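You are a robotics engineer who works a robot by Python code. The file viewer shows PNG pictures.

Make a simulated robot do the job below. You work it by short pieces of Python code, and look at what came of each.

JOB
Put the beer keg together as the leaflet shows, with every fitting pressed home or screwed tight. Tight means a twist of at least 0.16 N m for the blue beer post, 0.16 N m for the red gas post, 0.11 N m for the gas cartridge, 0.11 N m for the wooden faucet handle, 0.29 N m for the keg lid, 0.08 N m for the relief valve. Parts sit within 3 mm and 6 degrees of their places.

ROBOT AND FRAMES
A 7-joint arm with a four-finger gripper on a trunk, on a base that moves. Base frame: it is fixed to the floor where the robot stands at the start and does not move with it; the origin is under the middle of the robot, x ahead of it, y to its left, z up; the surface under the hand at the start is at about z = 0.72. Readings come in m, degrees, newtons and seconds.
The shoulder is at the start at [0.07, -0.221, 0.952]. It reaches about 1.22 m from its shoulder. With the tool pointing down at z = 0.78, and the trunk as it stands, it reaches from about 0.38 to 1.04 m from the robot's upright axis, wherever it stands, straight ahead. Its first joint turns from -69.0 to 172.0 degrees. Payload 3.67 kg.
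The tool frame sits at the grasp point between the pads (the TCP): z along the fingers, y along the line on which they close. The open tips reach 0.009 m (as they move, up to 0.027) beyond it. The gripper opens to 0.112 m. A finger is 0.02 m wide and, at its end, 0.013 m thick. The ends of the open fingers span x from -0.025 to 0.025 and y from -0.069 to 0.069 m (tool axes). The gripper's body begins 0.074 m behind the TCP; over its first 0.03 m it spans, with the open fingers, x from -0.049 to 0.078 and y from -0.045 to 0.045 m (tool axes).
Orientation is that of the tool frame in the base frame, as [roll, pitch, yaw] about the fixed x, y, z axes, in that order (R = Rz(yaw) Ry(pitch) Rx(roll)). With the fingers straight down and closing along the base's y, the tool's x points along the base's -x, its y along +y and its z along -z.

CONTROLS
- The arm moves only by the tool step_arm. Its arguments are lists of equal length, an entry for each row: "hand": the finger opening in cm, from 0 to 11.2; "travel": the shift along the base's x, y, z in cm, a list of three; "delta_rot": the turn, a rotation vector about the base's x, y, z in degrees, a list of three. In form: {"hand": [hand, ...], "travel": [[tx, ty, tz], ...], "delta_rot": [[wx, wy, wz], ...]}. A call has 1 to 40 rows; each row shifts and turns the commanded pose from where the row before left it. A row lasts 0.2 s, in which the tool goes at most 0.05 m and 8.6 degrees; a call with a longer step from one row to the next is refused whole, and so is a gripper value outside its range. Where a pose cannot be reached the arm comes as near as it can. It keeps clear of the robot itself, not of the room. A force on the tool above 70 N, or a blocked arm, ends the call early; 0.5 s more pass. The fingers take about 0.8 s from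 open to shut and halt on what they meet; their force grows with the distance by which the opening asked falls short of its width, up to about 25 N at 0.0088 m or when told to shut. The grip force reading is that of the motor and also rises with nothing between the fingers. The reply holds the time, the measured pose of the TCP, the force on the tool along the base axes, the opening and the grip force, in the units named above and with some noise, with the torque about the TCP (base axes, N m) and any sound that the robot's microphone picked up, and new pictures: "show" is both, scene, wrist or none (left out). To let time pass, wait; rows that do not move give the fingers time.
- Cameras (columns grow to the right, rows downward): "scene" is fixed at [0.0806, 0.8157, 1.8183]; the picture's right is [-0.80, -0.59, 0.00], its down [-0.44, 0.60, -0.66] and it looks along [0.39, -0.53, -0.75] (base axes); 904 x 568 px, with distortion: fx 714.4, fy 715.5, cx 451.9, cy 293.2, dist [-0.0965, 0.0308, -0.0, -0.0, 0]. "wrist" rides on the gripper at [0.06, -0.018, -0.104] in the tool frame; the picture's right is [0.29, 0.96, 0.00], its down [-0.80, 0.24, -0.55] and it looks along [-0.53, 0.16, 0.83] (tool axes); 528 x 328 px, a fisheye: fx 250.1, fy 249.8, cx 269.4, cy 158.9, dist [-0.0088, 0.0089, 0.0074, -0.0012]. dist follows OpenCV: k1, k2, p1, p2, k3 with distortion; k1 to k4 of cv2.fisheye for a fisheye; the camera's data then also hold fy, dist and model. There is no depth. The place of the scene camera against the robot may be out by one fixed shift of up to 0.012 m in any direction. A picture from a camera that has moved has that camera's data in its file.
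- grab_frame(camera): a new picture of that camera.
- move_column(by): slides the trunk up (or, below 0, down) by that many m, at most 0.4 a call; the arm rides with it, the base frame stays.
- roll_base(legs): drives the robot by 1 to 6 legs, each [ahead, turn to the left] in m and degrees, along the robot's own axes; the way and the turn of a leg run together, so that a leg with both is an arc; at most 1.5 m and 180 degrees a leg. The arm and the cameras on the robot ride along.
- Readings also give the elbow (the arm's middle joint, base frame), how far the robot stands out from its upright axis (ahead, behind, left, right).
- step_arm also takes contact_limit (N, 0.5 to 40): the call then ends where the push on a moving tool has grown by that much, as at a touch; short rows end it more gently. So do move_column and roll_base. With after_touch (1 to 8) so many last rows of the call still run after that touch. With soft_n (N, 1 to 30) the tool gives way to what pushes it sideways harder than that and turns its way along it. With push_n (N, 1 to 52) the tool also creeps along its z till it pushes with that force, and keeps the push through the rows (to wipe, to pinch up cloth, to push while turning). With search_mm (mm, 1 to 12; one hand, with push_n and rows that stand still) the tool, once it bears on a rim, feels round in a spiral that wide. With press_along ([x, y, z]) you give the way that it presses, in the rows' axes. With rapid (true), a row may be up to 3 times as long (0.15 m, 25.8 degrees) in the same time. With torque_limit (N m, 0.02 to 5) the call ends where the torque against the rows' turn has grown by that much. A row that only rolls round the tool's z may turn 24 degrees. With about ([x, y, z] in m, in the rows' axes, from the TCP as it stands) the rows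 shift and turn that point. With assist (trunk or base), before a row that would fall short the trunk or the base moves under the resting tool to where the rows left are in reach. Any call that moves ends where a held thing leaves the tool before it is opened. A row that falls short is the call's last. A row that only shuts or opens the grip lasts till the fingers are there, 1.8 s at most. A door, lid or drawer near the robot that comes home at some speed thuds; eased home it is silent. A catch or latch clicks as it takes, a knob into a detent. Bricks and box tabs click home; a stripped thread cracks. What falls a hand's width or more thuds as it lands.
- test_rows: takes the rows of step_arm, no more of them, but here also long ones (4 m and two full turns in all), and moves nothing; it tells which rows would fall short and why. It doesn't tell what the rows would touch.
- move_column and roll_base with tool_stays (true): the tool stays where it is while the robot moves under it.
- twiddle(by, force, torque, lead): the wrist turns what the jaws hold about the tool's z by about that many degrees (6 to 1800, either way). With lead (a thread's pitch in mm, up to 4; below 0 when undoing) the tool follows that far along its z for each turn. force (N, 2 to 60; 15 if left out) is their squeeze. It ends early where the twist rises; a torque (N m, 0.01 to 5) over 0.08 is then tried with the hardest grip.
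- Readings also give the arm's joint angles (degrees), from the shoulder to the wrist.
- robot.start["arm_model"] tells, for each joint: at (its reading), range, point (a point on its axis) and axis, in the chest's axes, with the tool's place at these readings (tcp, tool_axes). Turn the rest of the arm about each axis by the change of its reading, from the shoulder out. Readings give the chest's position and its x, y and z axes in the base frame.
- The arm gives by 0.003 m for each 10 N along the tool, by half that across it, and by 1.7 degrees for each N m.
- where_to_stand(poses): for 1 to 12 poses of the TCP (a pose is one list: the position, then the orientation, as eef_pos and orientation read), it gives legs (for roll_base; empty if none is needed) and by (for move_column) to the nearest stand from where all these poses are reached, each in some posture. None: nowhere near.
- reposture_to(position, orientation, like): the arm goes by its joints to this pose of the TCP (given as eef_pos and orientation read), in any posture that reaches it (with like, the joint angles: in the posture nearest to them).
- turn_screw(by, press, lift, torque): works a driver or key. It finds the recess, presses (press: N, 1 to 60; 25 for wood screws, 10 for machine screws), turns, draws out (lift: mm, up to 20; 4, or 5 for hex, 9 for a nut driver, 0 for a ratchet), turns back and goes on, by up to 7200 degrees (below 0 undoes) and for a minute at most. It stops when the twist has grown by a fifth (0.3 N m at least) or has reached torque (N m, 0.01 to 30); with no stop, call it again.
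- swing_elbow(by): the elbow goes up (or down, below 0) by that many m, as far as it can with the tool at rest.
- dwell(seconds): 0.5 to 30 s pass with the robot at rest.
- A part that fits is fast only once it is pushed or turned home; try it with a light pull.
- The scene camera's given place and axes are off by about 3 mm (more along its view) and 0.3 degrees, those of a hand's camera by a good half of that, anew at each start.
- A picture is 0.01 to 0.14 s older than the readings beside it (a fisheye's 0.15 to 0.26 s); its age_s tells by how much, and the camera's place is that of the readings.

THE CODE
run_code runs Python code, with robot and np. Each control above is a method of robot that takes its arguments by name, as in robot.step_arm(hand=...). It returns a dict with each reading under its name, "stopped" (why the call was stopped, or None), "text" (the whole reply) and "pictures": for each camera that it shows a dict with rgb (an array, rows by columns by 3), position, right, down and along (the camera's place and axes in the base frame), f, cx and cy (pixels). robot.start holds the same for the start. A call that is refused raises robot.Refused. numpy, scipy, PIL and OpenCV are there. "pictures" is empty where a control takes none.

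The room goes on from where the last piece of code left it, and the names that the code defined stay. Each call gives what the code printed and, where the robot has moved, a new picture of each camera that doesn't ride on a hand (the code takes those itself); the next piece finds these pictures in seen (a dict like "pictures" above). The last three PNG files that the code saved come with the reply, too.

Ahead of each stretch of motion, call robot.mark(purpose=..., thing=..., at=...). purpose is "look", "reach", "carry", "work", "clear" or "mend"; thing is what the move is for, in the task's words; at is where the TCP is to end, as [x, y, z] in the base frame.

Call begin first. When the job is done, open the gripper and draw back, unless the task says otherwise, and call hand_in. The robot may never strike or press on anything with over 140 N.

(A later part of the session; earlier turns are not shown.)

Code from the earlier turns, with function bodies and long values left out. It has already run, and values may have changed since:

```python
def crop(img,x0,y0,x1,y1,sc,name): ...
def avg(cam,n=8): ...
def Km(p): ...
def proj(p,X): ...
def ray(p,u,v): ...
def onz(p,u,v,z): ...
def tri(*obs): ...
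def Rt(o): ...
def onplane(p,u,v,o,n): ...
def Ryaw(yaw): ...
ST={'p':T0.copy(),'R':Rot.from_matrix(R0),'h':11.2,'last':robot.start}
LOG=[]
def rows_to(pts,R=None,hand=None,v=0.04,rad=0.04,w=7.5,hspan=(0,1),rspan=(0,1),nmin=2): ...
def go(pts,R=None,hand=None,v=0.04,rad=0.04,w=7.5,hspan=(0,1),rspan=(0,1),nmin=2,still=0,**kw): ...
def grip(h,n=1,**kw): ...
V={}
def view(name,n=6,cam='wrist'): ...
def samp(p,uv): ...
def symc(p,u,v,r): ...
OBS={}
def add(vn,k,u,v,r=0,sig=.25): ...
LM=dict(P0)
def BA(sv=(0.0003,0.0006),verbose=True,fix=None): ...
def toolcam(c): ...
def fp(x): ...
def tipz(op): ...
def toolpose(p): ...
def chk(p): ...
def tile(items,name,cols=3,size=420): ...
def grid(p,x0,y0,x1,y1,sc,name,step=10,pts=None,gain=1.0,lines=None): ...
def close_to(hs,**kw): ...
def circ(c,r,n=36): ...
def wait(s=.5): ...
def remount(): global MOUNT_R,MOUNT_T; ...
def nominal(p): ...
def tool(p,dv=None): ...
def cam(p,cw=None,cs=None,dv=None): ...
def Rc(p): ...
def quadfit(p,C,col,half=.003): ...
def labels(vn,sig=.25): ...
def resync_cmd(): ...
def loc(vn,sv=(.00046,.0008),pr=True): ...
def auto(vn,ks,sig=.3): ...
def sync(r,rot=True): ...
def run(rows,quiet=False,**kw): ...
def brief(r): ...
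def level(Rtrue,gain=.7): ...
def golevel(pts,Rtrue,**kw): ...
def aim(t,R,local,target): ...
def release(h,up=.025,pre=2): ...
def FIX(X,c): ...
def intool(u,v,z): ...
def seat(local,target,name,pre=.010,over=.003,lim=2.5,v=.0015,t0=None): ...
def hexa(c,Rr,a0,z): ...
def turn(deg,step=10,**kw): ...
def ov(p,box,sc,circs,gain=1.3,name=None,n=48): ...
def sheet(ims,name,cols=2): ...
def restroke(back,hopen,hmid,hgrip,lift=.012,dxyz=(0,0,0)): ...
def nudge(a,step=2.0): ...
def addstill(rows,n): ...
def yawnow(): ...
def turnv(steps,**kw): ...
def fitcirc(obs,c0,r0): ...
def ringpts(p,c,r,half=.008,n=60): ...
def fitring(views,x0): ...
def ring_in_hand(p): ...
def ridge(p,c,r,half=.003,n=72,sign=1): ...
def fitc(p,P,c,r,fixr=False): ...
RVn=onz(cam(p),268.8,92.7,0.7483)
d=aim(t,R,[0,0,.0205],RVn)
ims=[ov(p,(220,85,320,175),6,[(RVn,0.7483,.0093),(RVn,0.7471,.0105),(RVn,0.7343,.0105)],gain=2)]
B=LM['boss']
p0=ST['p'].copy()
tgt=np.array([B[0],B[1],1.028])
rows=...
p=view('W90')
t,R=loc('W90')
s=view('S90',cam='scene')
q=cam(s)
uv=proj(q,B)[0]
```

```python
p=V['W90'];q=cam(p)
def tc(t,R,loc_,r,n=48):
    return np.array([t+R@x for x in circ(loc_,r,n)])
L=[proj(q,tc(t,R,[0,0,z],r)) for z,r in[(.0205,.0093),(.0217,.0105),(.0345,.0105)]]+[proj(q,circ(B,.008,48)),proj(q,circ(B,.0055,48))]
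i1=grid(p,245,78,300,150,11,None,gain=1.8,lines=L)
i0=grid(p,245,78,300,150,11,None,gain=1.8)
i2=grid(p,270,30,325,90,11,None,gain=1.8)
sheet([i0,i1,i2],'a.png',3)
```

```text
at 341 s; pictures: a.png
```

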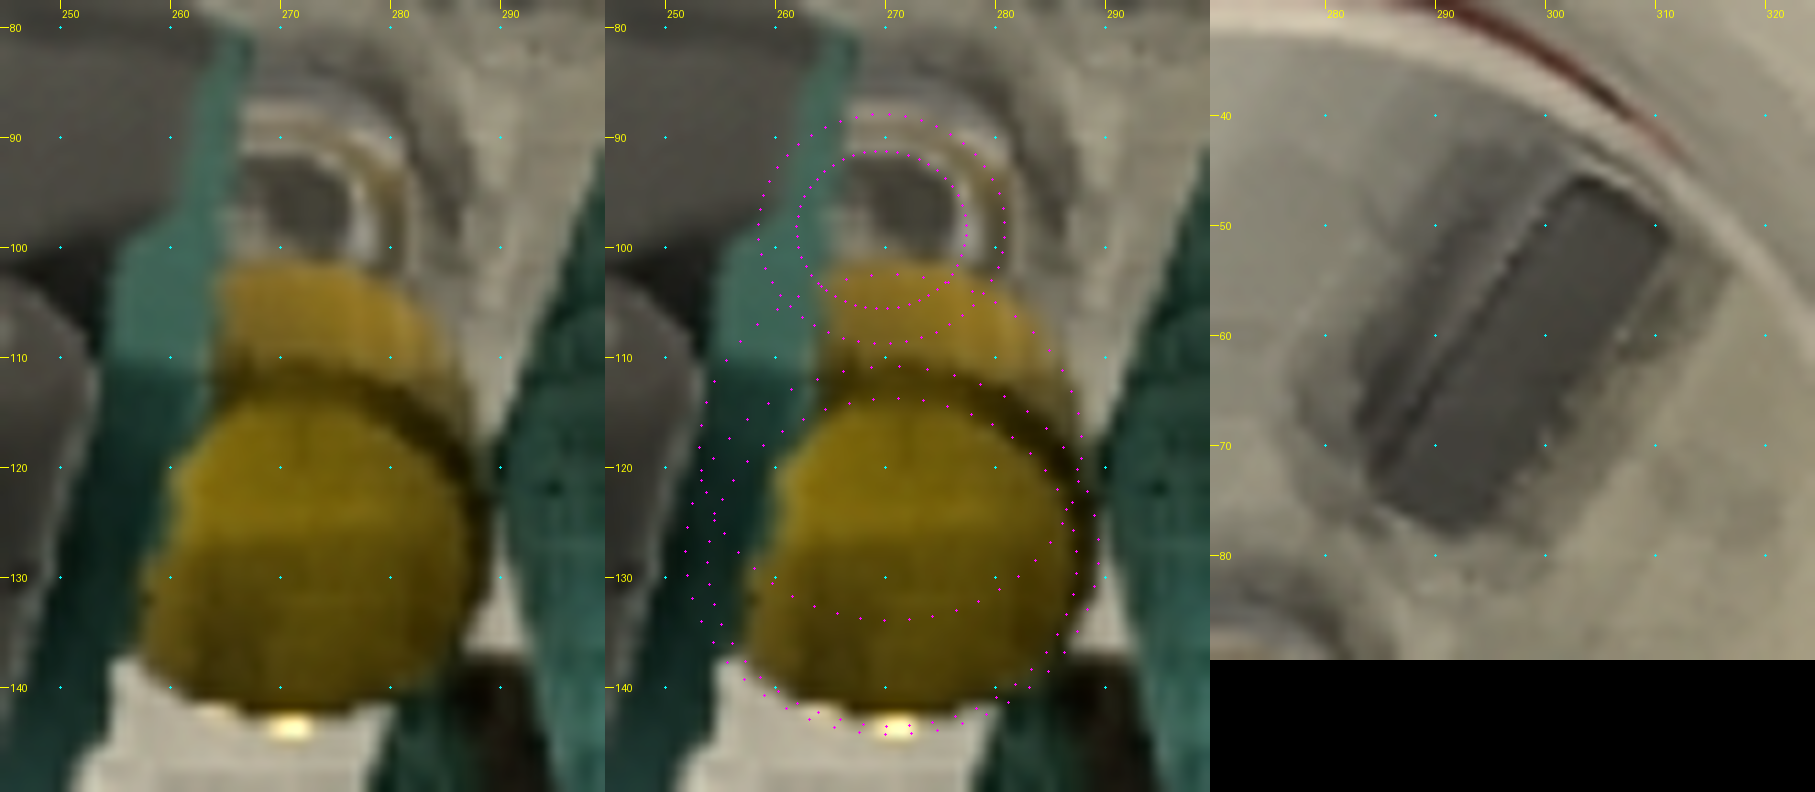

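```python
for z in (0.971,0.9734,0.976):
    P=np.array([onz(q,u,v,z) for u,v in[(284,73.5),(291.5,78.5),(311.5,51),(303.5,45.5)]])-B
    a=(P[0]+P[1])/2;b=(P[2]+P[3])/2
    print(z,'in',np.round(a*1e3,1),'out',np.round(b*1e3,1),'az',np.degrees(np.arctan2(a[1],a[0])).round(1),np.degrees(np.arctan2(b[1],b[0])).round(1),np.degrees(np.arctan2(*(b-a)[1::-1])).round(1),'th',np.linalg.norm(P[0]-P[1])*1e3)
s=V['S90'];qs=cam(s)
def wing(az,z,sg):
    e=np.array([np.cos(np.radians(az)),np.sin(np.radians(az)),0])*sg;n=np.array([-e[1],e[0],0])
    c=[B+e*r_+n*w_ for r_,w_ in[(.0226,-.0032),(.0226,.0032),(.0455,.0032),(.0455,-.0032),(.0226,-.0032)]]
    P=np.concatenate([np.linspace(a,b,8) for a,b in zip(c[:-1],c[1:])]);P[:,2]=z;return P
grid(s,465,140,515,185,18,'a.png',gain=1.4,lines=[proj(qs,wing(-12,z,sg)) for z in(.9734,.953) for sg in(1,-1)]+[proj(qs,circ(B,.008))])
```

```text
0.971 in [21.9 -5.1  8.9] out [ 43.8 -10.6   8.9] az -13.1 -13.6 -14.1 th 6.023343447125402
0.9734 in [22.5 -4.7 11.3] out [ 44.1 -10.1  11.3] az -11.9 -13.0 -14.1 th 5.933145679363586
0.976 in [23.1 -4.3 13.9] out [44.3 -9.6 13.9] az -10.6 -12.3 -14.1 th 5.835431430954955
at 341 s; pictures: a.png
```

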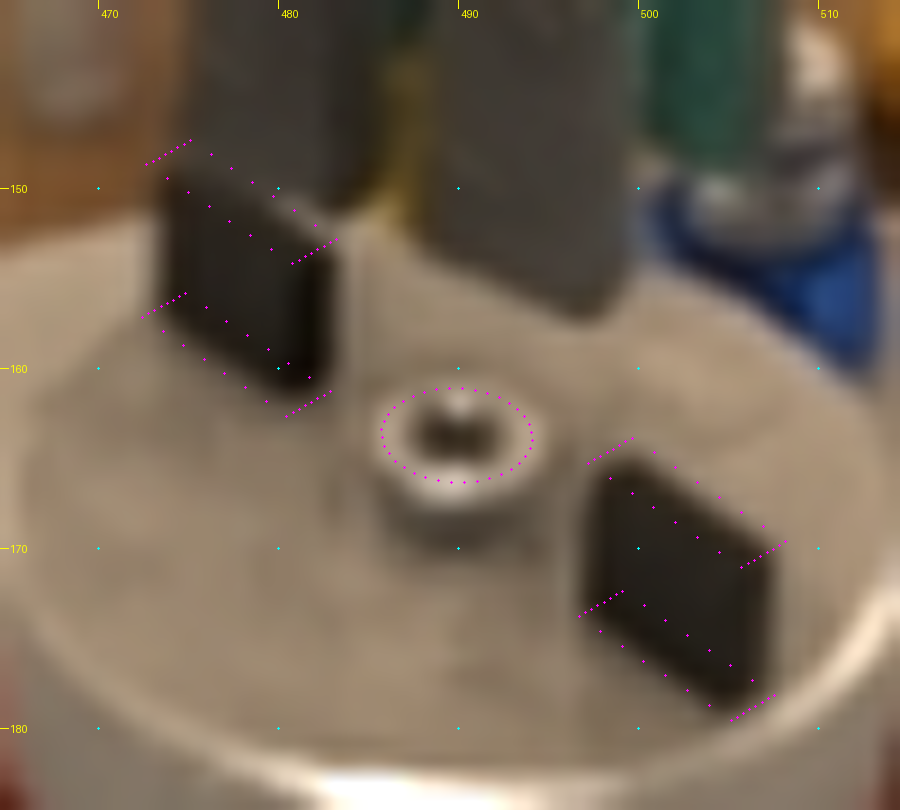

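```python
d=aim(t,R,[0,0,.035],B+[0,0,.016])
r=go(ST['p']+d,R=[0,0,-5.5],v=.007,still=2)
p=view('W91');print(labels('W91'));auto('W91',{'redtop':.007,'bluetop':.007});t,R=loc('W91');q=cam(p)
print('boss in tool',R.T@(B-t)*1e3)
L=[proj(q,tc(t,R,[0,0,z],r)) for z,r in[(.0205,.0093),(.0217,.0105),(.0345,.0105)]]+[proj(q,circ(B,.008,48)),proj(q,circ(B,.0055,48))]
i1=grid(p,245,78,300,150,11,None,gain=1.8,lines=L)
i0=grid(p,245,78,300,150,11,None,gain=1.8)
i2=grid(p,140,10,400,200,3,None,gain=1.2,lines=[proj(q,wing(-13.5,.972,1))])
sheet([i0,i1,i2],'a.png',3)
```

```text
t 341.9 pos [0.6633, -0.1042, 1.0145] ori [179.8, -0.1, -3.8] F [-0.2, 0.6, 1.0] T [0.02, 0.0, 0.02] open 0.0188 grip 13.7 
  | mean force: [-0.08, 0.01, -0.38]
  | joints allow a turn about the tool's z of: [350.0, -60.0]
  cmd [ 0.6646 -0.1033  1.0132] err mm [-1.3 -0.9  1.3] J [108.3, 41.6, 77.3, 113.5, -77.7, -84.5, -106.2]
2
loc W91 4 dv [ 0.02 -0.76 -0.09] rms px 0.11
  true [ 0.6639 -0.1044  1.0143] [179.82  -0.07  -3.87] minus cmd mm [-0.7 -1.1  1.1]
boss in tool [-0.8084 -0.3049 52.1847]
at 342 s; pictures: scene
```

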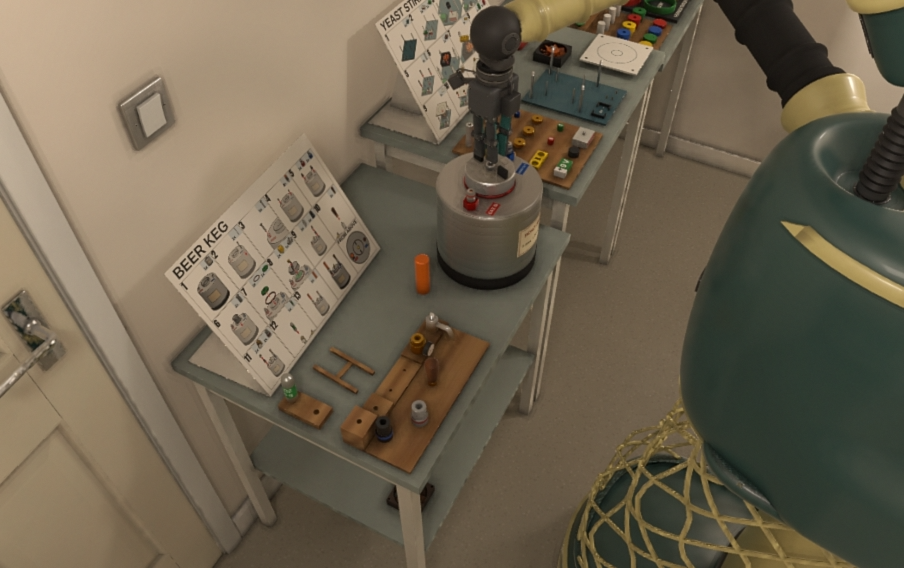

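```python
sheet([i0,i1,i2],'c.png',3)
```

```text
at 342 s; pictures: none, as the robot has not moved
```

```python
sheet([i0,i1],'a.png',2);i2.save('b.png')
```

```text
at 342 s; pictures: a.png, b.png
```

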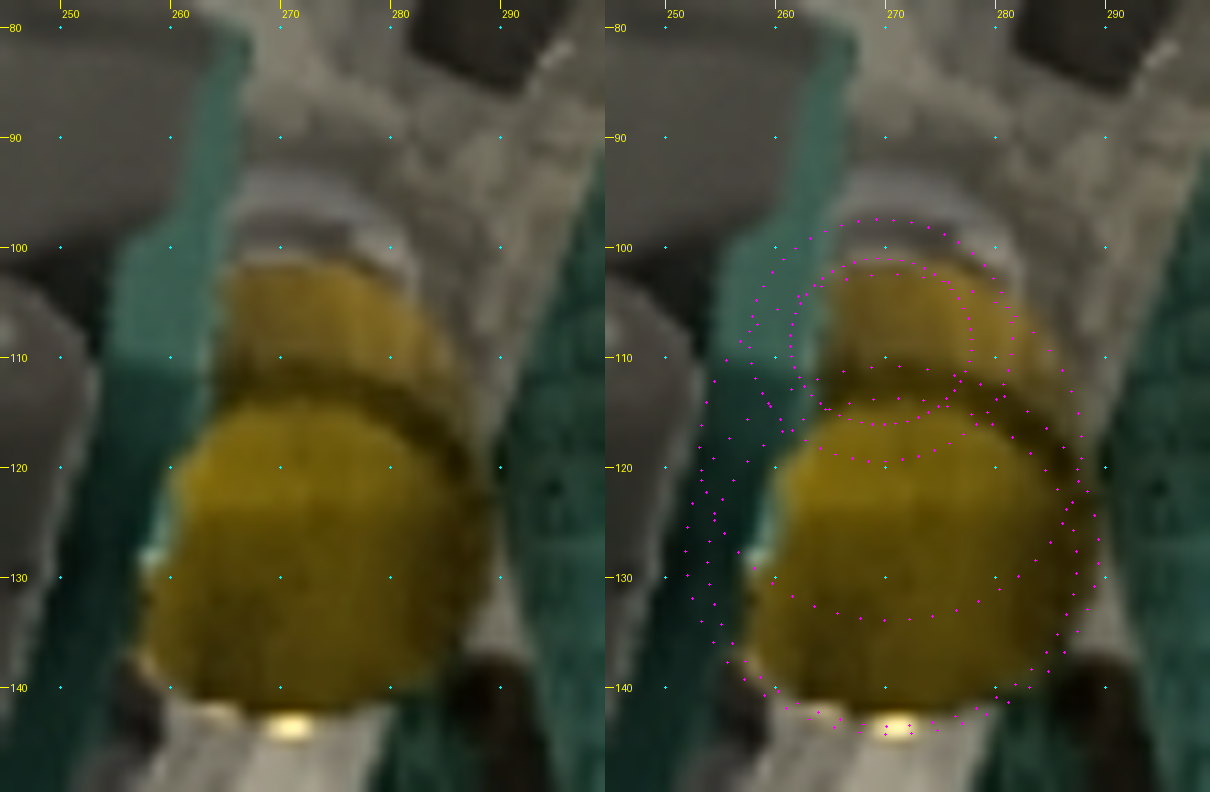

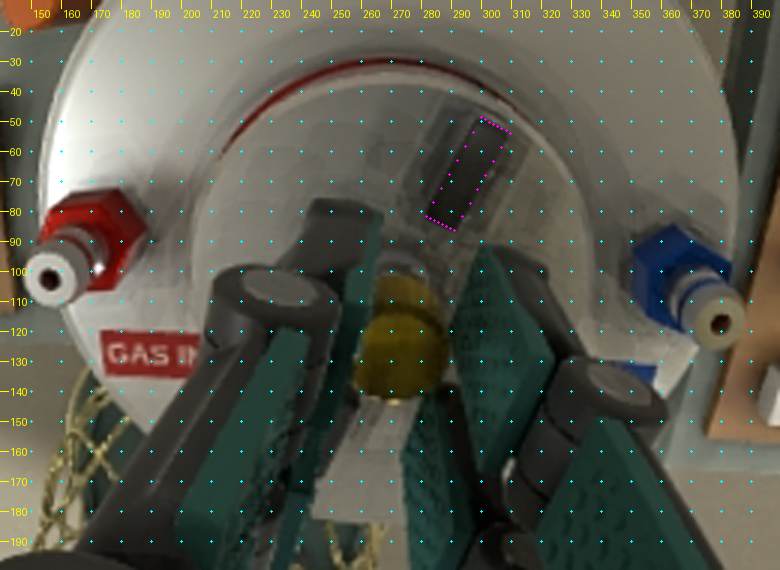

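```python
d=aim(t,R,[0.0002,0,.035],B);print(d)
p0=ST['p']+[d[0],d[1],0]
r=go([p0+[0,0,-.001],p0+[0,0,d[2]-.001]],v=.0015,rad=.0005,contact_limit=2.5)
p=view('W92');print(labels('W92'));auto('W92',{'redtop':.007,'bluetop':.007});t,R=loc('W92');q=cam(p)
print('boss in tool',R.T@(B-t)*1e3)
L=[proj(q,tc(t,R,[0,0,z],r)) for z,r in[(.0205,.0093),(.0217,.0105),(.0345,.0105)]]+[proj(q,circ(B,.008,48))]
i1=grid(p,245,78,300,150,11,None,gain=1.8,lines=L)
i2=grid(p,140,10,400,200,3,None,gain=1.2,lines=[proj(q,wing(-13.5,.972,1))])
sheet([i1,i2],'a.png',2)
```

```text
[-0.001   0.0003 -0.0172]
t 344.8 pos [0.6612, -0.1055, 0.9999] ori [179.8, -0.2, -3.8] F [2.7, -1.0, 1.2] T [-0.04, -0.07, 0.02] open 0.0188 grip 13.7 STOP
  | joints allow a turn about the tool's z of: [350.0, -60.0]
  | stopped in row 12: the force on the tool changed by as much as was asked; the commanded pose now lies on the row's line, as far along as the tool got
  cmd [ 0.6636 -0.103   0.9999] err mm [-2.4 -2.5  0. ] J [107.8, 41.5, 76.4, 114.0, -78.6, -83.5, -105.9]
2
loc W92 4 dv [0.29 0.39 0.69] rms px 0.13
  true [ 0.6625 -0.1042  1.0006] [179.8   -0.13  -3.84] minus cmd mm [-1.2 -1.2  0.7]
boss in tool [ 0.5776 -0.1872 38.479 ]
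at 345 s; pictures: scene, a.png
```

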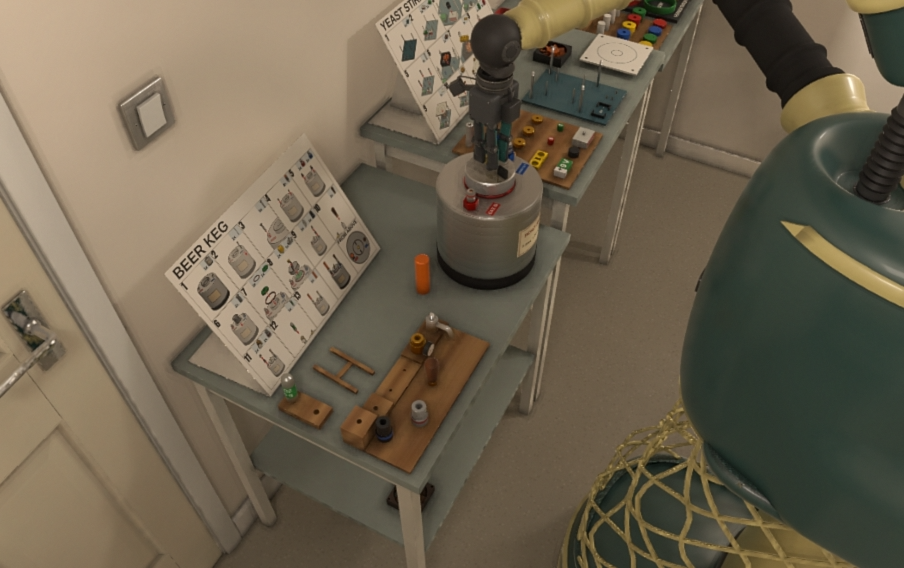

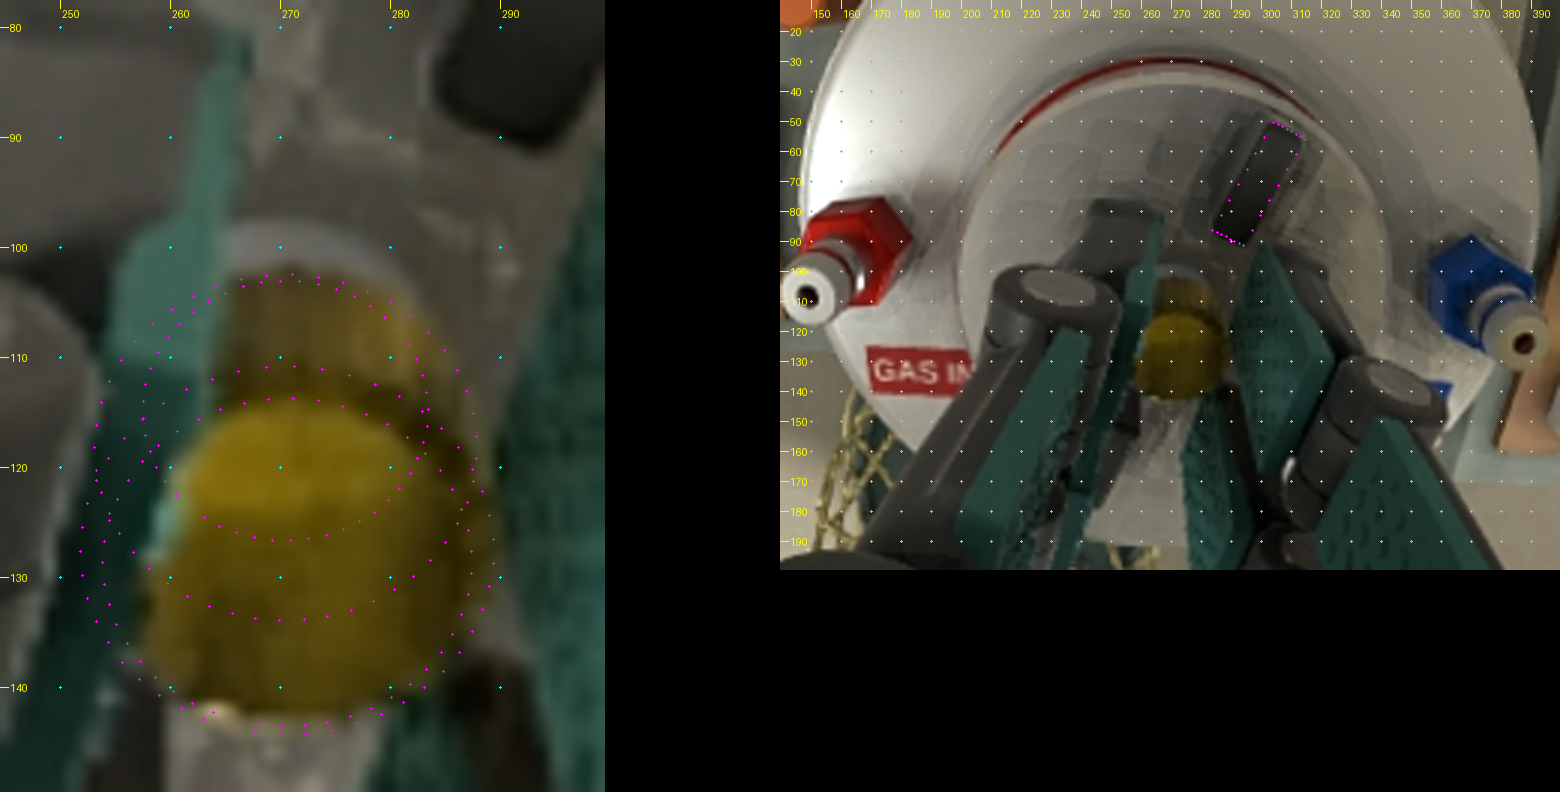

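```python
r=wait(.5);print(r['wrist_force'],r['torque'])
p0=ST['p']+[.0005,-.0001,0]
r=go([p0+[0,0,-.0003],p0+[0,0,-.004]],v=.001,rad=.0003,contact_limit=3)
p=view('W93');print(labels('W93'));auto('W93',{'redtop':.007,'bluetop':.007});t,R=loc('W93');q=cam(p)
print('boss in tool',R.T@(B-t)*1e3)
L=[proj(q,tc(t,R,[0,0,z],r)) for z,r in[(.0205,.0093),(.0217,.0105),(.0345,.0105)]]+[proj(q,circ(B,.008,48))]
i1=grid(p,245,78,300,150,11,'a.png',gain=1.8,lines=L)
```

```text
[-0.6, -3.4, 1.6] [-0.01, 0.03, -0.02]
t 346.7 pos [0.6614, -0.1055, 0.9999] ori [179.8, 0.3, -3.8] F [-3.7, -1.6, 0.8] T [0.05, 0.09, -0.03] open 0.0188 grip 13.4 STOP
  | joints allow a turn about the tool's z of: [350.0, -60.0]
  | stopped in row 4: the force on the tool changed by as much as was asked; the commanded pose now lies on the row's line, as far along as the tool got
  cmd [ 0.6636 -0.103   0.9999] err mm [-2.2 -2.5  0. ] J [107.8, 41.5, 76.3, 113.8, -78.3, -83.4, -106.1]
2
loc W93 4 dv [0.6  0.03 0.47] rms px 0.19
  true [ 0.6627 -0.1042  1.0006] [179.83   0.26  -3.9 ] minus cmd mm [-0.9 -1.2  0.7]
boss in tool [ 0.5845 -0.1342 38.4881]
at 347 s; pictures: scene, a.png
```

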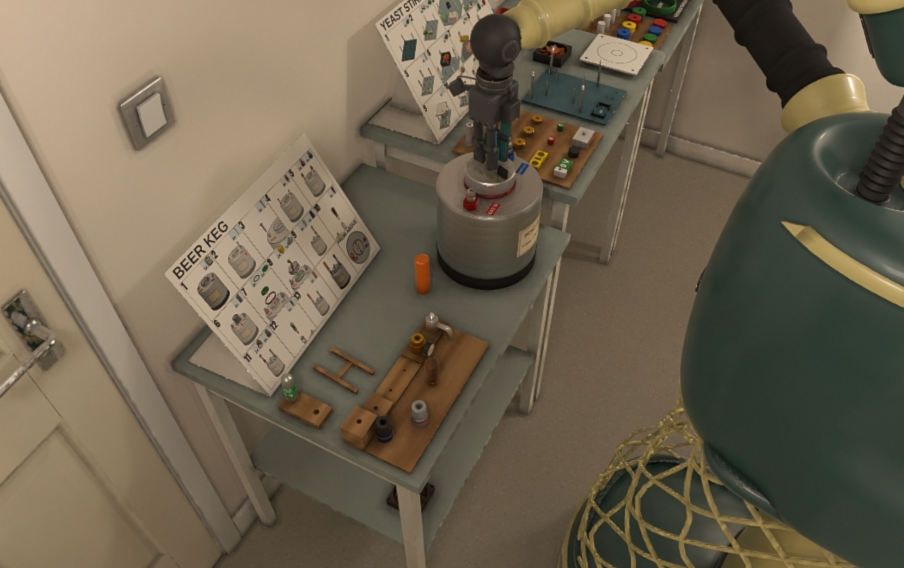

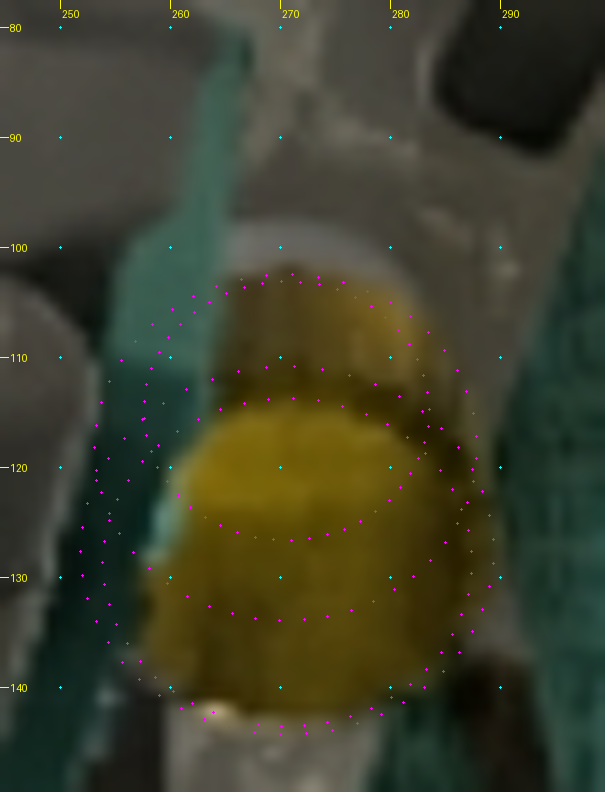

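```python
robot.mark(purpose='work',thing='relief valve',at=[float(B[0]),float(B[1]),1.0])
r=run(dict(hand=[ST['h']]*4,travel=[[-.02,-.04,-.03],[0,0,0],[0,0,0],[0,0,0]],delta_rot=[[0,0,-3],[0,0,-6],[0,0,-6],[0,0,-2]]),push_n=2)
p=view('W94');print(labels('W94'));auto('W94',{'redtop':.007,'bluetop':.007});t,R=loc('W94');q=cam(p)
print('boss in tool',R.T@(B-t)*1e3)
L=[proj(q,tc(t,R,[0,0,z],r)) for z,r in[(.0205,.0093),(.0217,.0105),(.0345,.0105)]]+[proj(q,circ(B,.008,48))]
i1=grid(p,245,78,300,150,11,None,gain=1.8,lines=L)
i2=grid(p,140,10,400,200,3,None,gain=1.2,lines=[proj(q,wing(-13.5,.972,1))])
sheet([i1,i2],'a.png',2)
```

```text
t 347.8 pos [0.6614, -0.1053, 0.9998] ori [179.7, 0.0, -21.0] F [-1.8, -1.0, 2.6] T [-0.01, 0.01, 0.01] open 0.0188 grip 13.2 
  | joints allow a turn about the tool's z of: [330.0, -80.0]
  cmd [ 0.6634 -0.1034  0.9998] err mm [-2.  -1.9  0. ] J [109.5, 41.1, 74.3, 113.8, -77.6, -82.1, -89.2]
2
no redtop [157.5269 139.8455] [161.704  141.1276]
no bluetop [391.9737  90.9295] [392.1068  94.8784]
loc W94 2 dv [ 2.62 -0.77 -0.15] rms px 0.14
  true [ 0.6652 -0.1053  1.0002] [179.79  -0.   -20.99] minus cmd mm [ 1.8 -1.9  0.4]
boss in tool [-2.3234 -0.4296 38.1041]
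at 348 s; pictures: scene, a.png
```

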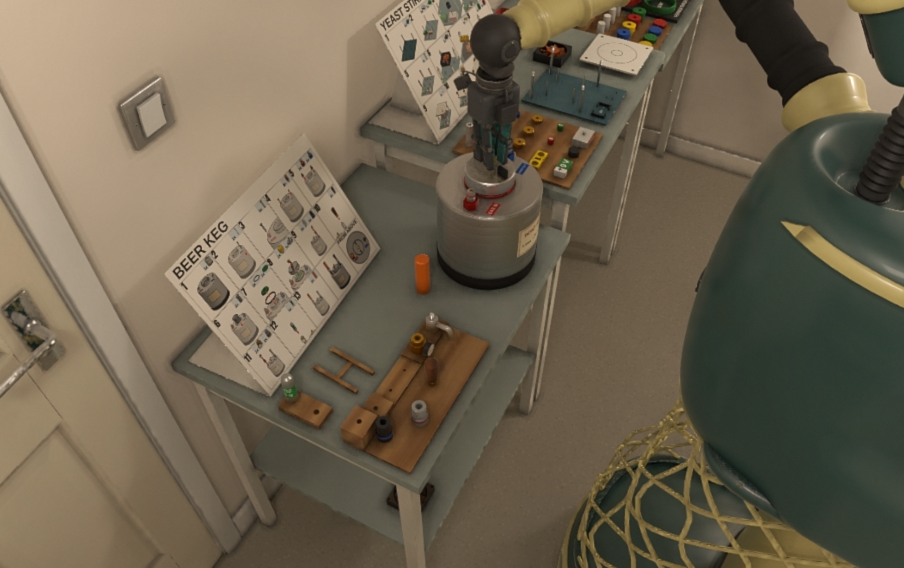

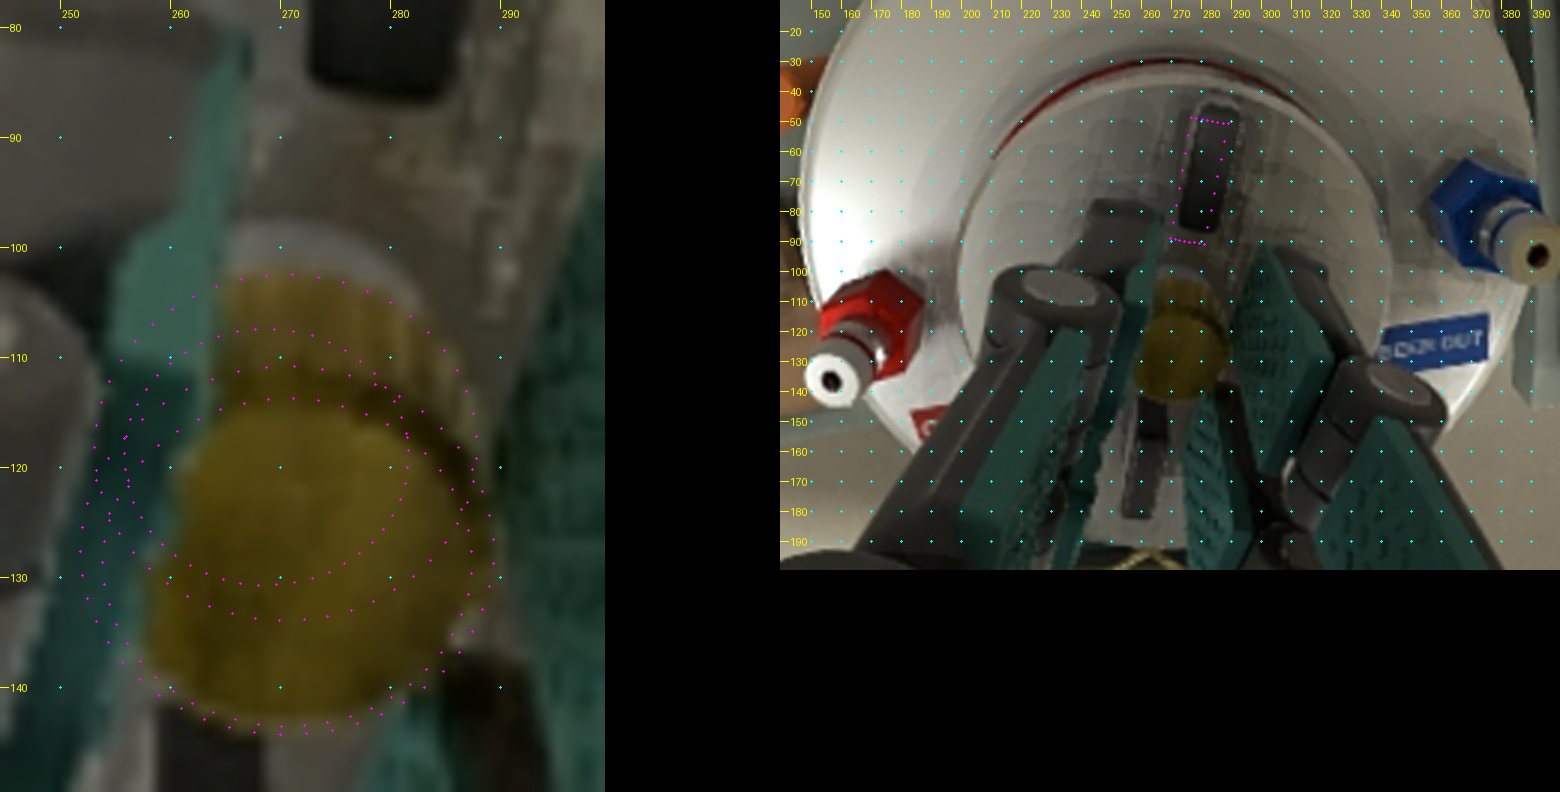

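```python
for k in [k for k in OBS if k[0]=='W94']: del OBS[k]
for back,fw in((66,380),(56,360),(36,330),(36,300)):
    n=16
    rows=dict(hand=[2.8]*(4+n),travel=[[0,0,0]]*(4+n),delta_rot=[[0,0,back/4]]*4+[[0,0,-fw/n]]*n)
    print(back,fw,robot.test_rows(**rows)['text'][:300])
print([l for l in LOG if 'short' in l][-3:])
```

```text
66 380 every row is in reach
56 360 every row is in reach
36 330 every row is in reach
36 300 every row is in reach
[]
at 348 s; pictures: scene
```

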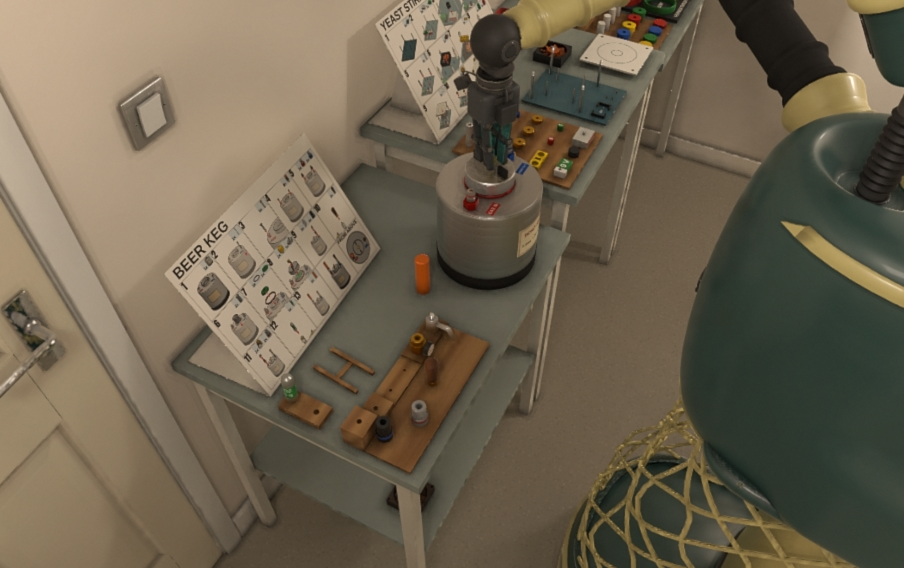

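```python
am=robot.start['arm_model']
print([ (j['range']) for j in am['joints']] if isinstance(am,dict) and 'joints' in am else am)
import re
for l in LOG[-22:]:
    m=re.search(r'orientation: (\[.*?\])',l);j=re.search(r'joint angles: (\[.*?\])',l);e=re.search(r'eef_pos: (\[.*?\])',l);f=re.search(r'wrist_force: (\[.*?\])',l)
    print(e and e.group(1),m and m.group(1),j and j.group(1),f and f.group(1))
```

```text
{'at': [167.19, -1.81, 25.81, 95.92, -4.15, -71.78, 26.86], 'range': [[-66.0, 170.0], [-23.0, 147.0], [-147.0, 147.0], [2.0, 144.0], [-164.0, 164.0], [-115.0, 115.0], [-172.0, 172.0]], 'point': [[0.0699, -0.136, 0.0001], [0.0699, -0.2213, 0.0001], [0.1044, -0.2163, 0.1522], [0.217, -0.1889, 0.4992], [0.3585, -0.1201, 0.4858], [0.6351, 0.0201, 0.3839], [0.6351, 0.0201, 0.3289]], 'axis': [[0.0, -1.0, 0.0002], [0.9751, 0.0, -0.2215], [0.2214, 0.0318, 0.9747], [-0.4308, 0.8998, 0.0685], [0.8474, 0.4295, -0.3123], [0.4522, -0.8919, 0.0003], [0.0004, -0.0001, -1.0]], 'slides': [False, False, False, False, False, False, False], 'tcp': [0.6352, 0.0201, 0.1624], 'tool_axes': [[-1.0, -0.0004, -0.0004], [-0.0004, 1.0, -0.0001], [0.0004, -0.0001, -1.0]]}
[0.716, 0.1816, 0.7487] [179.9, 0.2, -159.8] [108.5, -5.7, 42.3, 85.8, -59.3, -45.6, 50.3] [-0.4, 0.1, -0.6]
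[0.7173, 0.1809, 0.7502] [179.9, 0.2, -159.7] [108.5, -5.7, 42.3, 85.8, -59.2, -45.7, 50.1] [0.2, 1.0, 0.6]
[0.6622, -0.1061, 0.9984] [179.9, 0.1, -3.6] [116.9, 39.2, 64.8, 113.9, -73.7, -75.5, -108.3] [0.7, 0.6, -3.9]
[0.6617, -0.1041, 0.9745] [-180.0, 0.1, -3.4] [115.0, 38.9, 64.5, 114.1, -75.6, -74.3, -107.9] [-0.1, -0.5, -2.4]
[0.6636, -0.104, 0.9624] [179.9, 0.1, -3.4] [114.4, 38.8, 63.7, 114.2, -76.4, -73.4, -107.8] [-0.3, -8.8, -0.5]
[0.6635, -0.1041, 0.9624] [-179.9, 0.2, -3.1] [114.4, 38.9, 63.7, 114.2, -76.3, -73.4, -107.8] [0.0, 6.0, -3.1]
[0.6623, -0.1051, 0.9608] [179.8, -0.1, 77.6] [144.8, 4.3, 17.1, 114.4, -23.5, -34.6, 133.9] [-0.4, 0.2, -0.6]
[0.6632, -0.1049, 0.9597] [-179.9, 0.1, 7.8] [118.7, 36.9, 57.8, 114.2, -73.7, -68.8, -120.0] [1.2, 2.9, 0.1]
[0.6629, -0.104, 0.9563] [180.0, 0.1, 70.6] [146.9, -6.8, 8.9, 114.3, 1.4, -32.1, 119.5] [1.0, 1.6, 0.7]
[0.6627, -0.1046, 0.9582] [-179.8, -0.1, -69.2] [129.9, 29.1, 42.7, 114.4, -64.3, -56.3, -48.0] [0.1, -0.5, 3.8]
[0.6623, -0.1046, 0.9544] [179.8, 0.1, 143.7] [144.6, 3.2, 16.3, 114.4, -21.7, -33.6, 66.4] [0.7, 0.7, 0.8]
[0.6624, -0.1046, 0.9544] [179.8, 0.1, 142.9] [144.7, 3.1, 16.2, 114.5, -21.4, -33.5, 66.8] [0.7, -1.0, 2.9]
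[0.6624, -0.1046, 0.9543] [179.9, 0.0, 139.0] [144.9, 2.3, 15.6, 114.4, -19.7, -33.3, 69.2] [-1.6, 0.9, -0.1]
[0.6629, -0.1038, 1.0183] [-180.0, 0.0, 150.0] [149.2, 6.2, 18.8, 113.4, -22.7, -40.8, 61.0] [-0.4, 0.2, 0.7]
[0.6718, 0.4109, 0.8402] [179.8, 0.1, -171.1] [105.3, -21.1, 57.4, 66.4, -58.5, -63.0, 66.6] [-0.9, -0.5, -0.8]
[0.6758, 0.4116, 0.7688] [179.8, 0.1, -171.1] [97.9, -21.6, 56.8, 63.2, -64.8, -62.1, 67.3] [-0.4, 0.8, 0.9]
[0.6759, 0.4127, 0.7681] [179.8, 0.1, -171.1] [97.9, -21.6, 56.7, 63.2, -64.7, -62.0, 67.4] [0.4, -0.4, 0.2]
[0.6609, -0.1044, 1.0281] [179.9, -0.1, 1.5] [109.2, 41.6, 77.8, 113.5, -76.7, -85.3, -111.8] [-0.3, -0.3, -0.8]
[0.6633, -0.1042, 1.0145] [179.8, -0.1, -3.8] [108.3, 41.6, 77.3, 113.5, -77.7, -84.5, -106.2] [-0.2, 0.6, 1.0]
[0.6612, -0.1055, 0.9999] [179.8, -0.2, -3.8] [107.8, 41.5, 76.4, 114.0, -78.6, -83.5, -105.9] [2.7, -1.0, 1.2]
[0.6614, -0.1055, 0.9999] [179.8, 0.3, -3.8] [107.8, 41.5, 76.3, 113.8, -78.3, -83.4, -106.1] [-3.7, -1.6, 0.8]
[0.6614, -0.1053, 0.9998] [179.7, 0.0, -21.0] [109.5, 41.1, 74.3, 113.8, -77.6, -82.1, -89.2] [-1.8, -1.0, 2.6]
at 348 s; pictures: none, as the robot has not moved
```

```python
r=restroke(46,2.7,2.7,1.3,lift=.005,dxyz=(-.0003,-.0002,.0025))
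p=view('W95');auto('W95',{'redtop':.007,'bluetop':.007});t,R=loc('W95');q=cam(p)
print('boss in tool',R.T@(B-t)*1e3)
L=[proj(q,tc(t,R,[0,0,z],r)) for z,r in[(.0237,.0093),(.0249,.0105),(.0377,.0105)]]+[proj(q,circ(B,.008,48))]
i1=grid(p,245,78,300,150,11,None,gain=1.8,lines=L)
i2=grid(p,140,10,400,200,3,None,gain=1.2,lines=[proj(q,wing(-13.5,.972,1))])
sheet([i1,i2],'a.png',2)
```

```text
t 350.8 pos [0.6616, -0.1032, 1.0018] ori [179.8, 0.0, 25.0] F [1.7, -0.4, 1.0] T [0.02, 0.02, 0.0] open 0.0174 grip 11.0 
  | mean force: [0.74, -0.68, 0.38]
  | joints allow a turn about the tool's z of: [360.0, -30.0]
  cmd [ 0.6631 -0.1036  1.0023] err mm [-1.5  0.4 -0.5] J [107.3, 41.7, 77.1, 113.9, -78.8, -83.9, -134.8]
no bluetop [361.5092 168.1423] [363.4426 163.7167]
loc W95 1 dv [ 0.55 -0.13 -0.23] rms px 0.13
  true [ 0.6626 -0.1039  1.0019] [179.87  -0.01  24.94] minus cmd mm [-0.5 -0.4 -0.4]
boss in tool [ 0.3422  0.3632 39.7521]
at 351 s; pictures: scene, a.png
```

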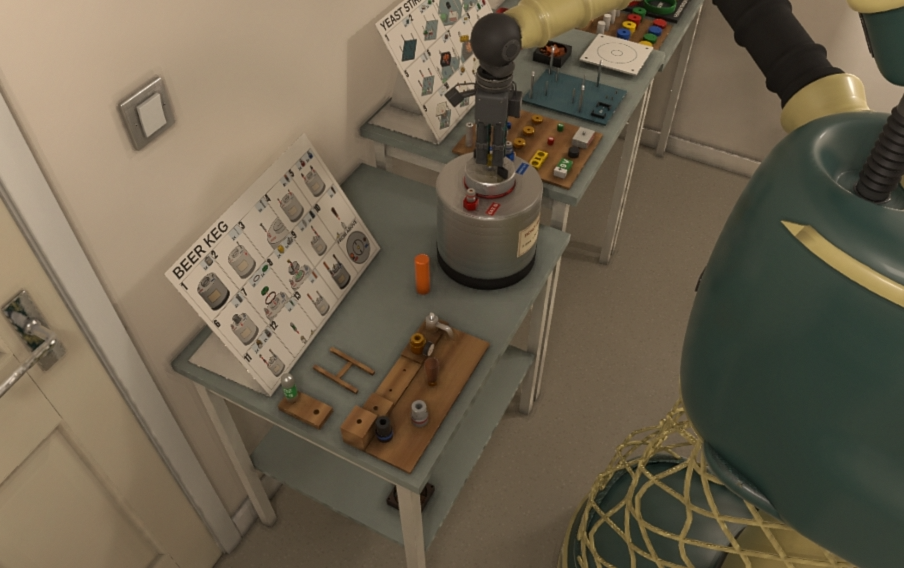

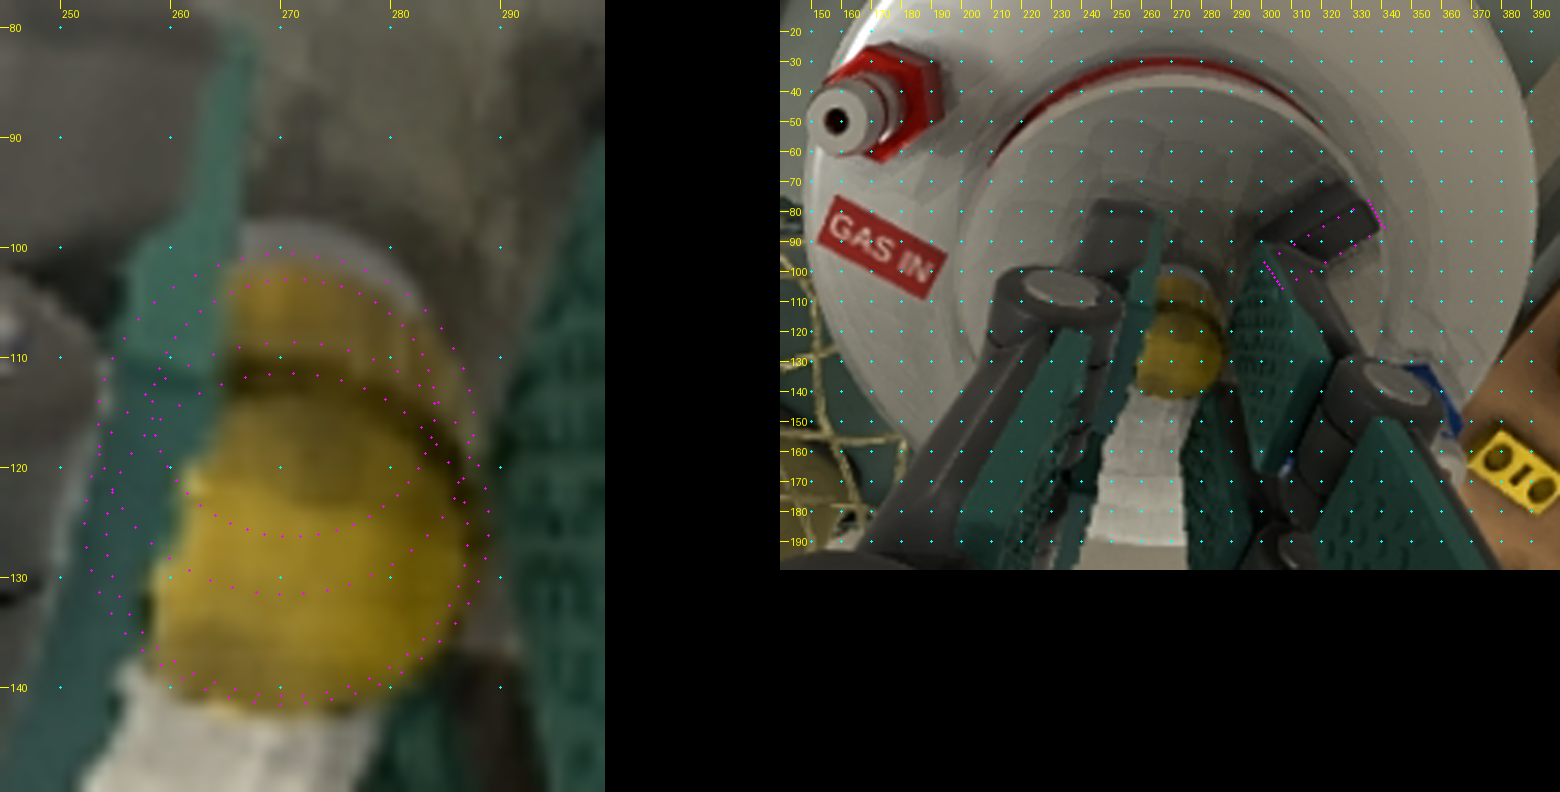

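```python
z0=ST['last']['eef_pos'][2]
r=turnv([8,14]+[18]*14+[10,6],push_n=1,torque_limit=.07)
RVT=17+290
print('dz',r['eef_pos'][2]-z0)
p=view('W96');auto('W96',{'redtop':.007,'bluetop':.007});t,R=loc('W96');q=cam(p)
print('boss in tool',R.T@(B-t)*1e3)
L=[proj(q,tc(t,R,[0,0,z],r)) for z,r in[(.0222,.0093),(.0234,.0105),(.0362,.0105)]]+[proj(q,circ(B,.008,48))]
i1=grid(p,245,78,300,150,11,None,gain=1.8,lines=L)
i2=grid(p,140,10,400,200,3,None,gain=1.2,lines=[proj(q,wing(-13.5,.972,sg)) for sg in(1,-1)])
sheet([i1,i2],'a.png',2)
```

```text
t 353.9 pos [0.6618, -0.1033, 1.0014] ori [179.8, 0.2, -135.7] F [0.6, -0.5, 2.0] T [-0.04, 0.02, -0.01] open 0.0174 grip 11.1 STOP
  | joints allow a turn about the tool's z of: [220.0, -190.0]
  | stopped in row 11: the torque grew by the amount asked; the commanded pose is now the measured one
  cmd [ 0.6631 -0.1036  1.0014] err mm [-1.3  0.3  0. ] J [125.5, 35.3, 54.2, 113.9, -67.7, -67.6, 20.7]
dz -0.00039999999999995595
no redtop [331.7139 189.9078] [331.3802 192.9458]
loc W96 1 dv [ 0.22 -0.75  0.16] rms px 0.15
  true [ 0.6623 -0.1046  1.0017] [ 179.8     0.15 -135.67] minus cmd mm [-0.9 -1.   0.3]
boss in tool [-0.8168 -0.4443 39.6281]
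at 354 s; pictures: scene, a.png
```

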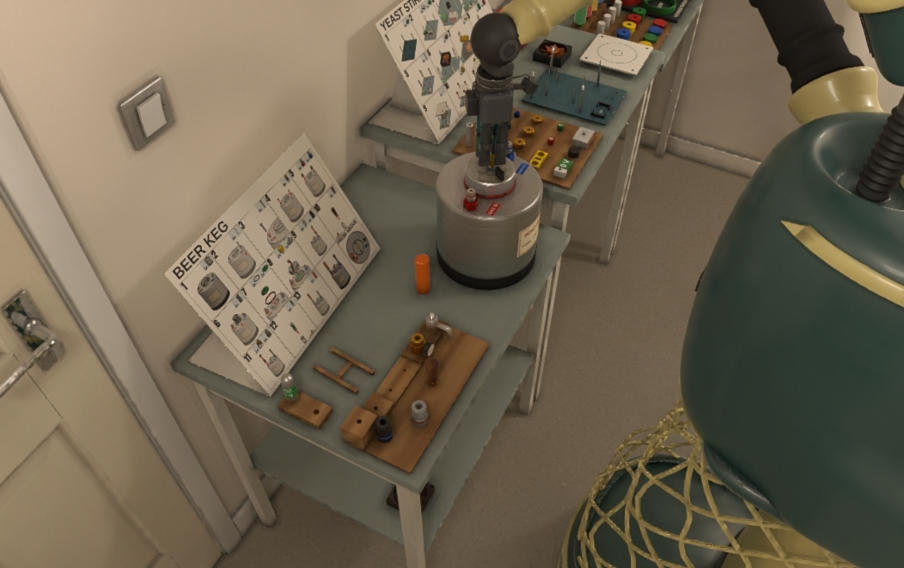

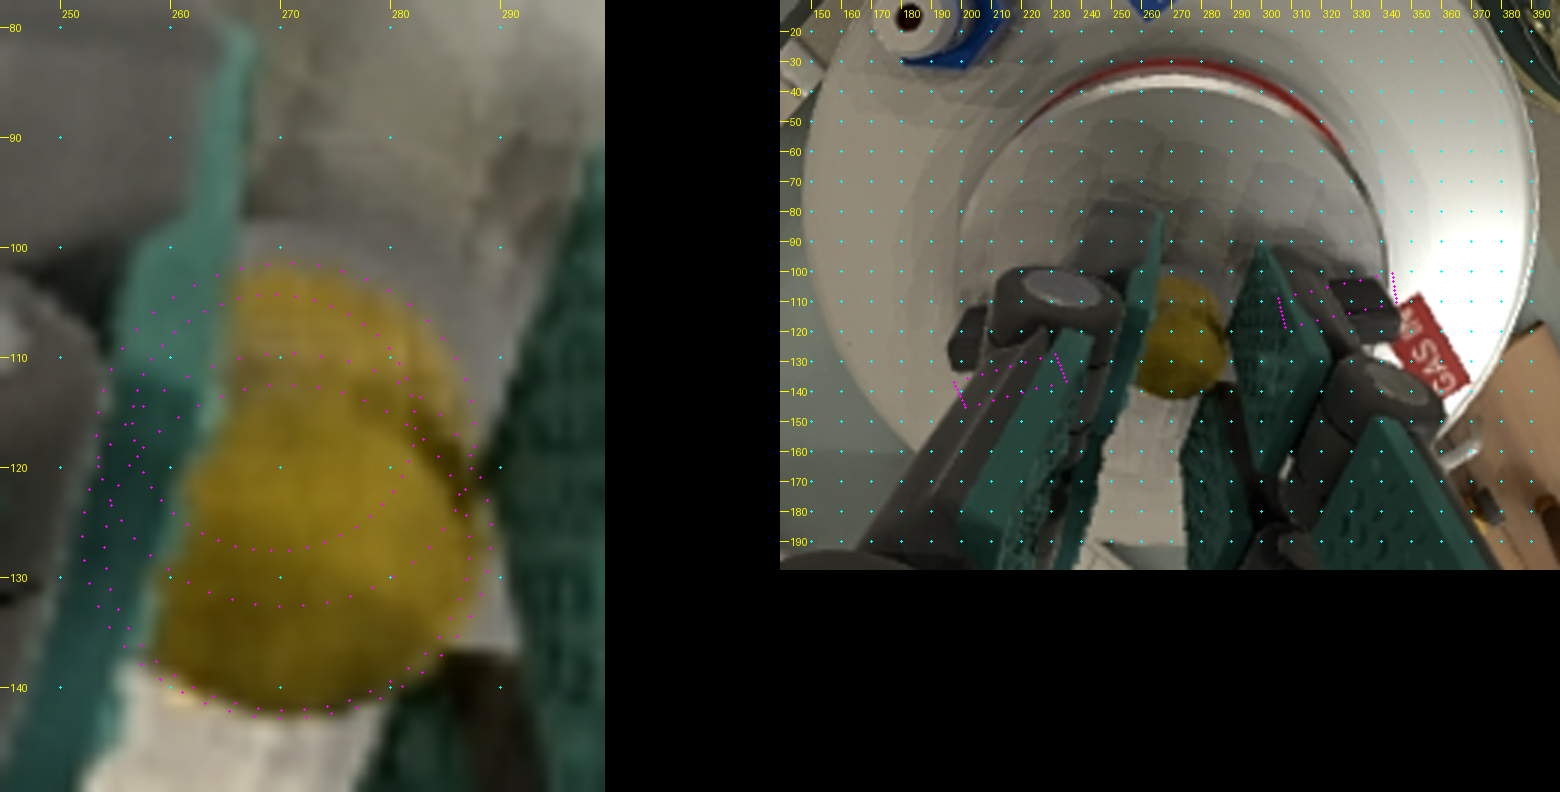

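```python
print(LOG[-1])
s=view('S96',cam='scene');qs=cam(s)
i1=grid(s,460,140,520,200,14,None,gain=1.4,lines=[proj(qs,wing(-13.5,z,sg)) for z in(.972,.953) for sg in(1,-1)])
i0=grid(V['S90'],460,140,520,200,14,None,gain=1.4,lines=[proj(qs,wing(-13.5,z,sg)) for z in(.972,.953) for sg in(1,-1)])
sheet([i0,i1],'a.png',2)
i0=grid(V['S90'],440,165,550,270,8,None,gain=1.2,pts=proj(qs,[LM[k] for k in('B0','B1','B2','B3','G0','G1','G2','G3','redtop')]))
i1=grid(s,440,165,550,270,8,None,gain=1.2,pts=proj(qs,[LM[k] for k in('B0','B1','B2','B3','G0','G1','G2','G3','redtop')]))
sheet([i0,i1],'b.png',2)
grid(p,130,0,410,220,5,'c.png',gain=1.2,lines=[proj(q,wing(-23,.972,sg)) for sg in(1,-1)],pts=proj(q,[LM[k] for k in('B0','B1','B2','B3','G0','G1','G2','G3','redtop','bluetop')]))
```

```text
time: 353.9
eef_pos: [0.6618, -0.1033, 1.0014]
orientation: [179.8, 0.2, -135.7]
wrist_force: [0.6, -0.5, 2.0]
torque: [-0.04, 0.02, -0.01]
opening: 0.0174
grip_force: 11.1
joint angles: [125.5, 35.3, 54.2, 113.9, -67.7, -67.6, 20.7]
elbow: [0.4417, -0.4973, 1.3935]
joints allow a turn about the tool's z of: [220.0, -190.0]
trunk travel left (down, up): [-0.602, 0.238]
robot x, y, heading: [0.0034, -0.0006, 0.1]
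stands out: [0.723, 0.28, 0.3, 0.592]
chest position: [0.0006, -0.002, 1.1528]
chest axes: [[1.0, 0.0002, -0.0002], [-0.0002, 1.0, 0.0007], [0.0002, -0.0007, 1.0]]
stopped in row 11: the torque grew by the amount asked; the commanded pose is now the measured one
at 354 s; pictures: a.png, b.png, c.png
```

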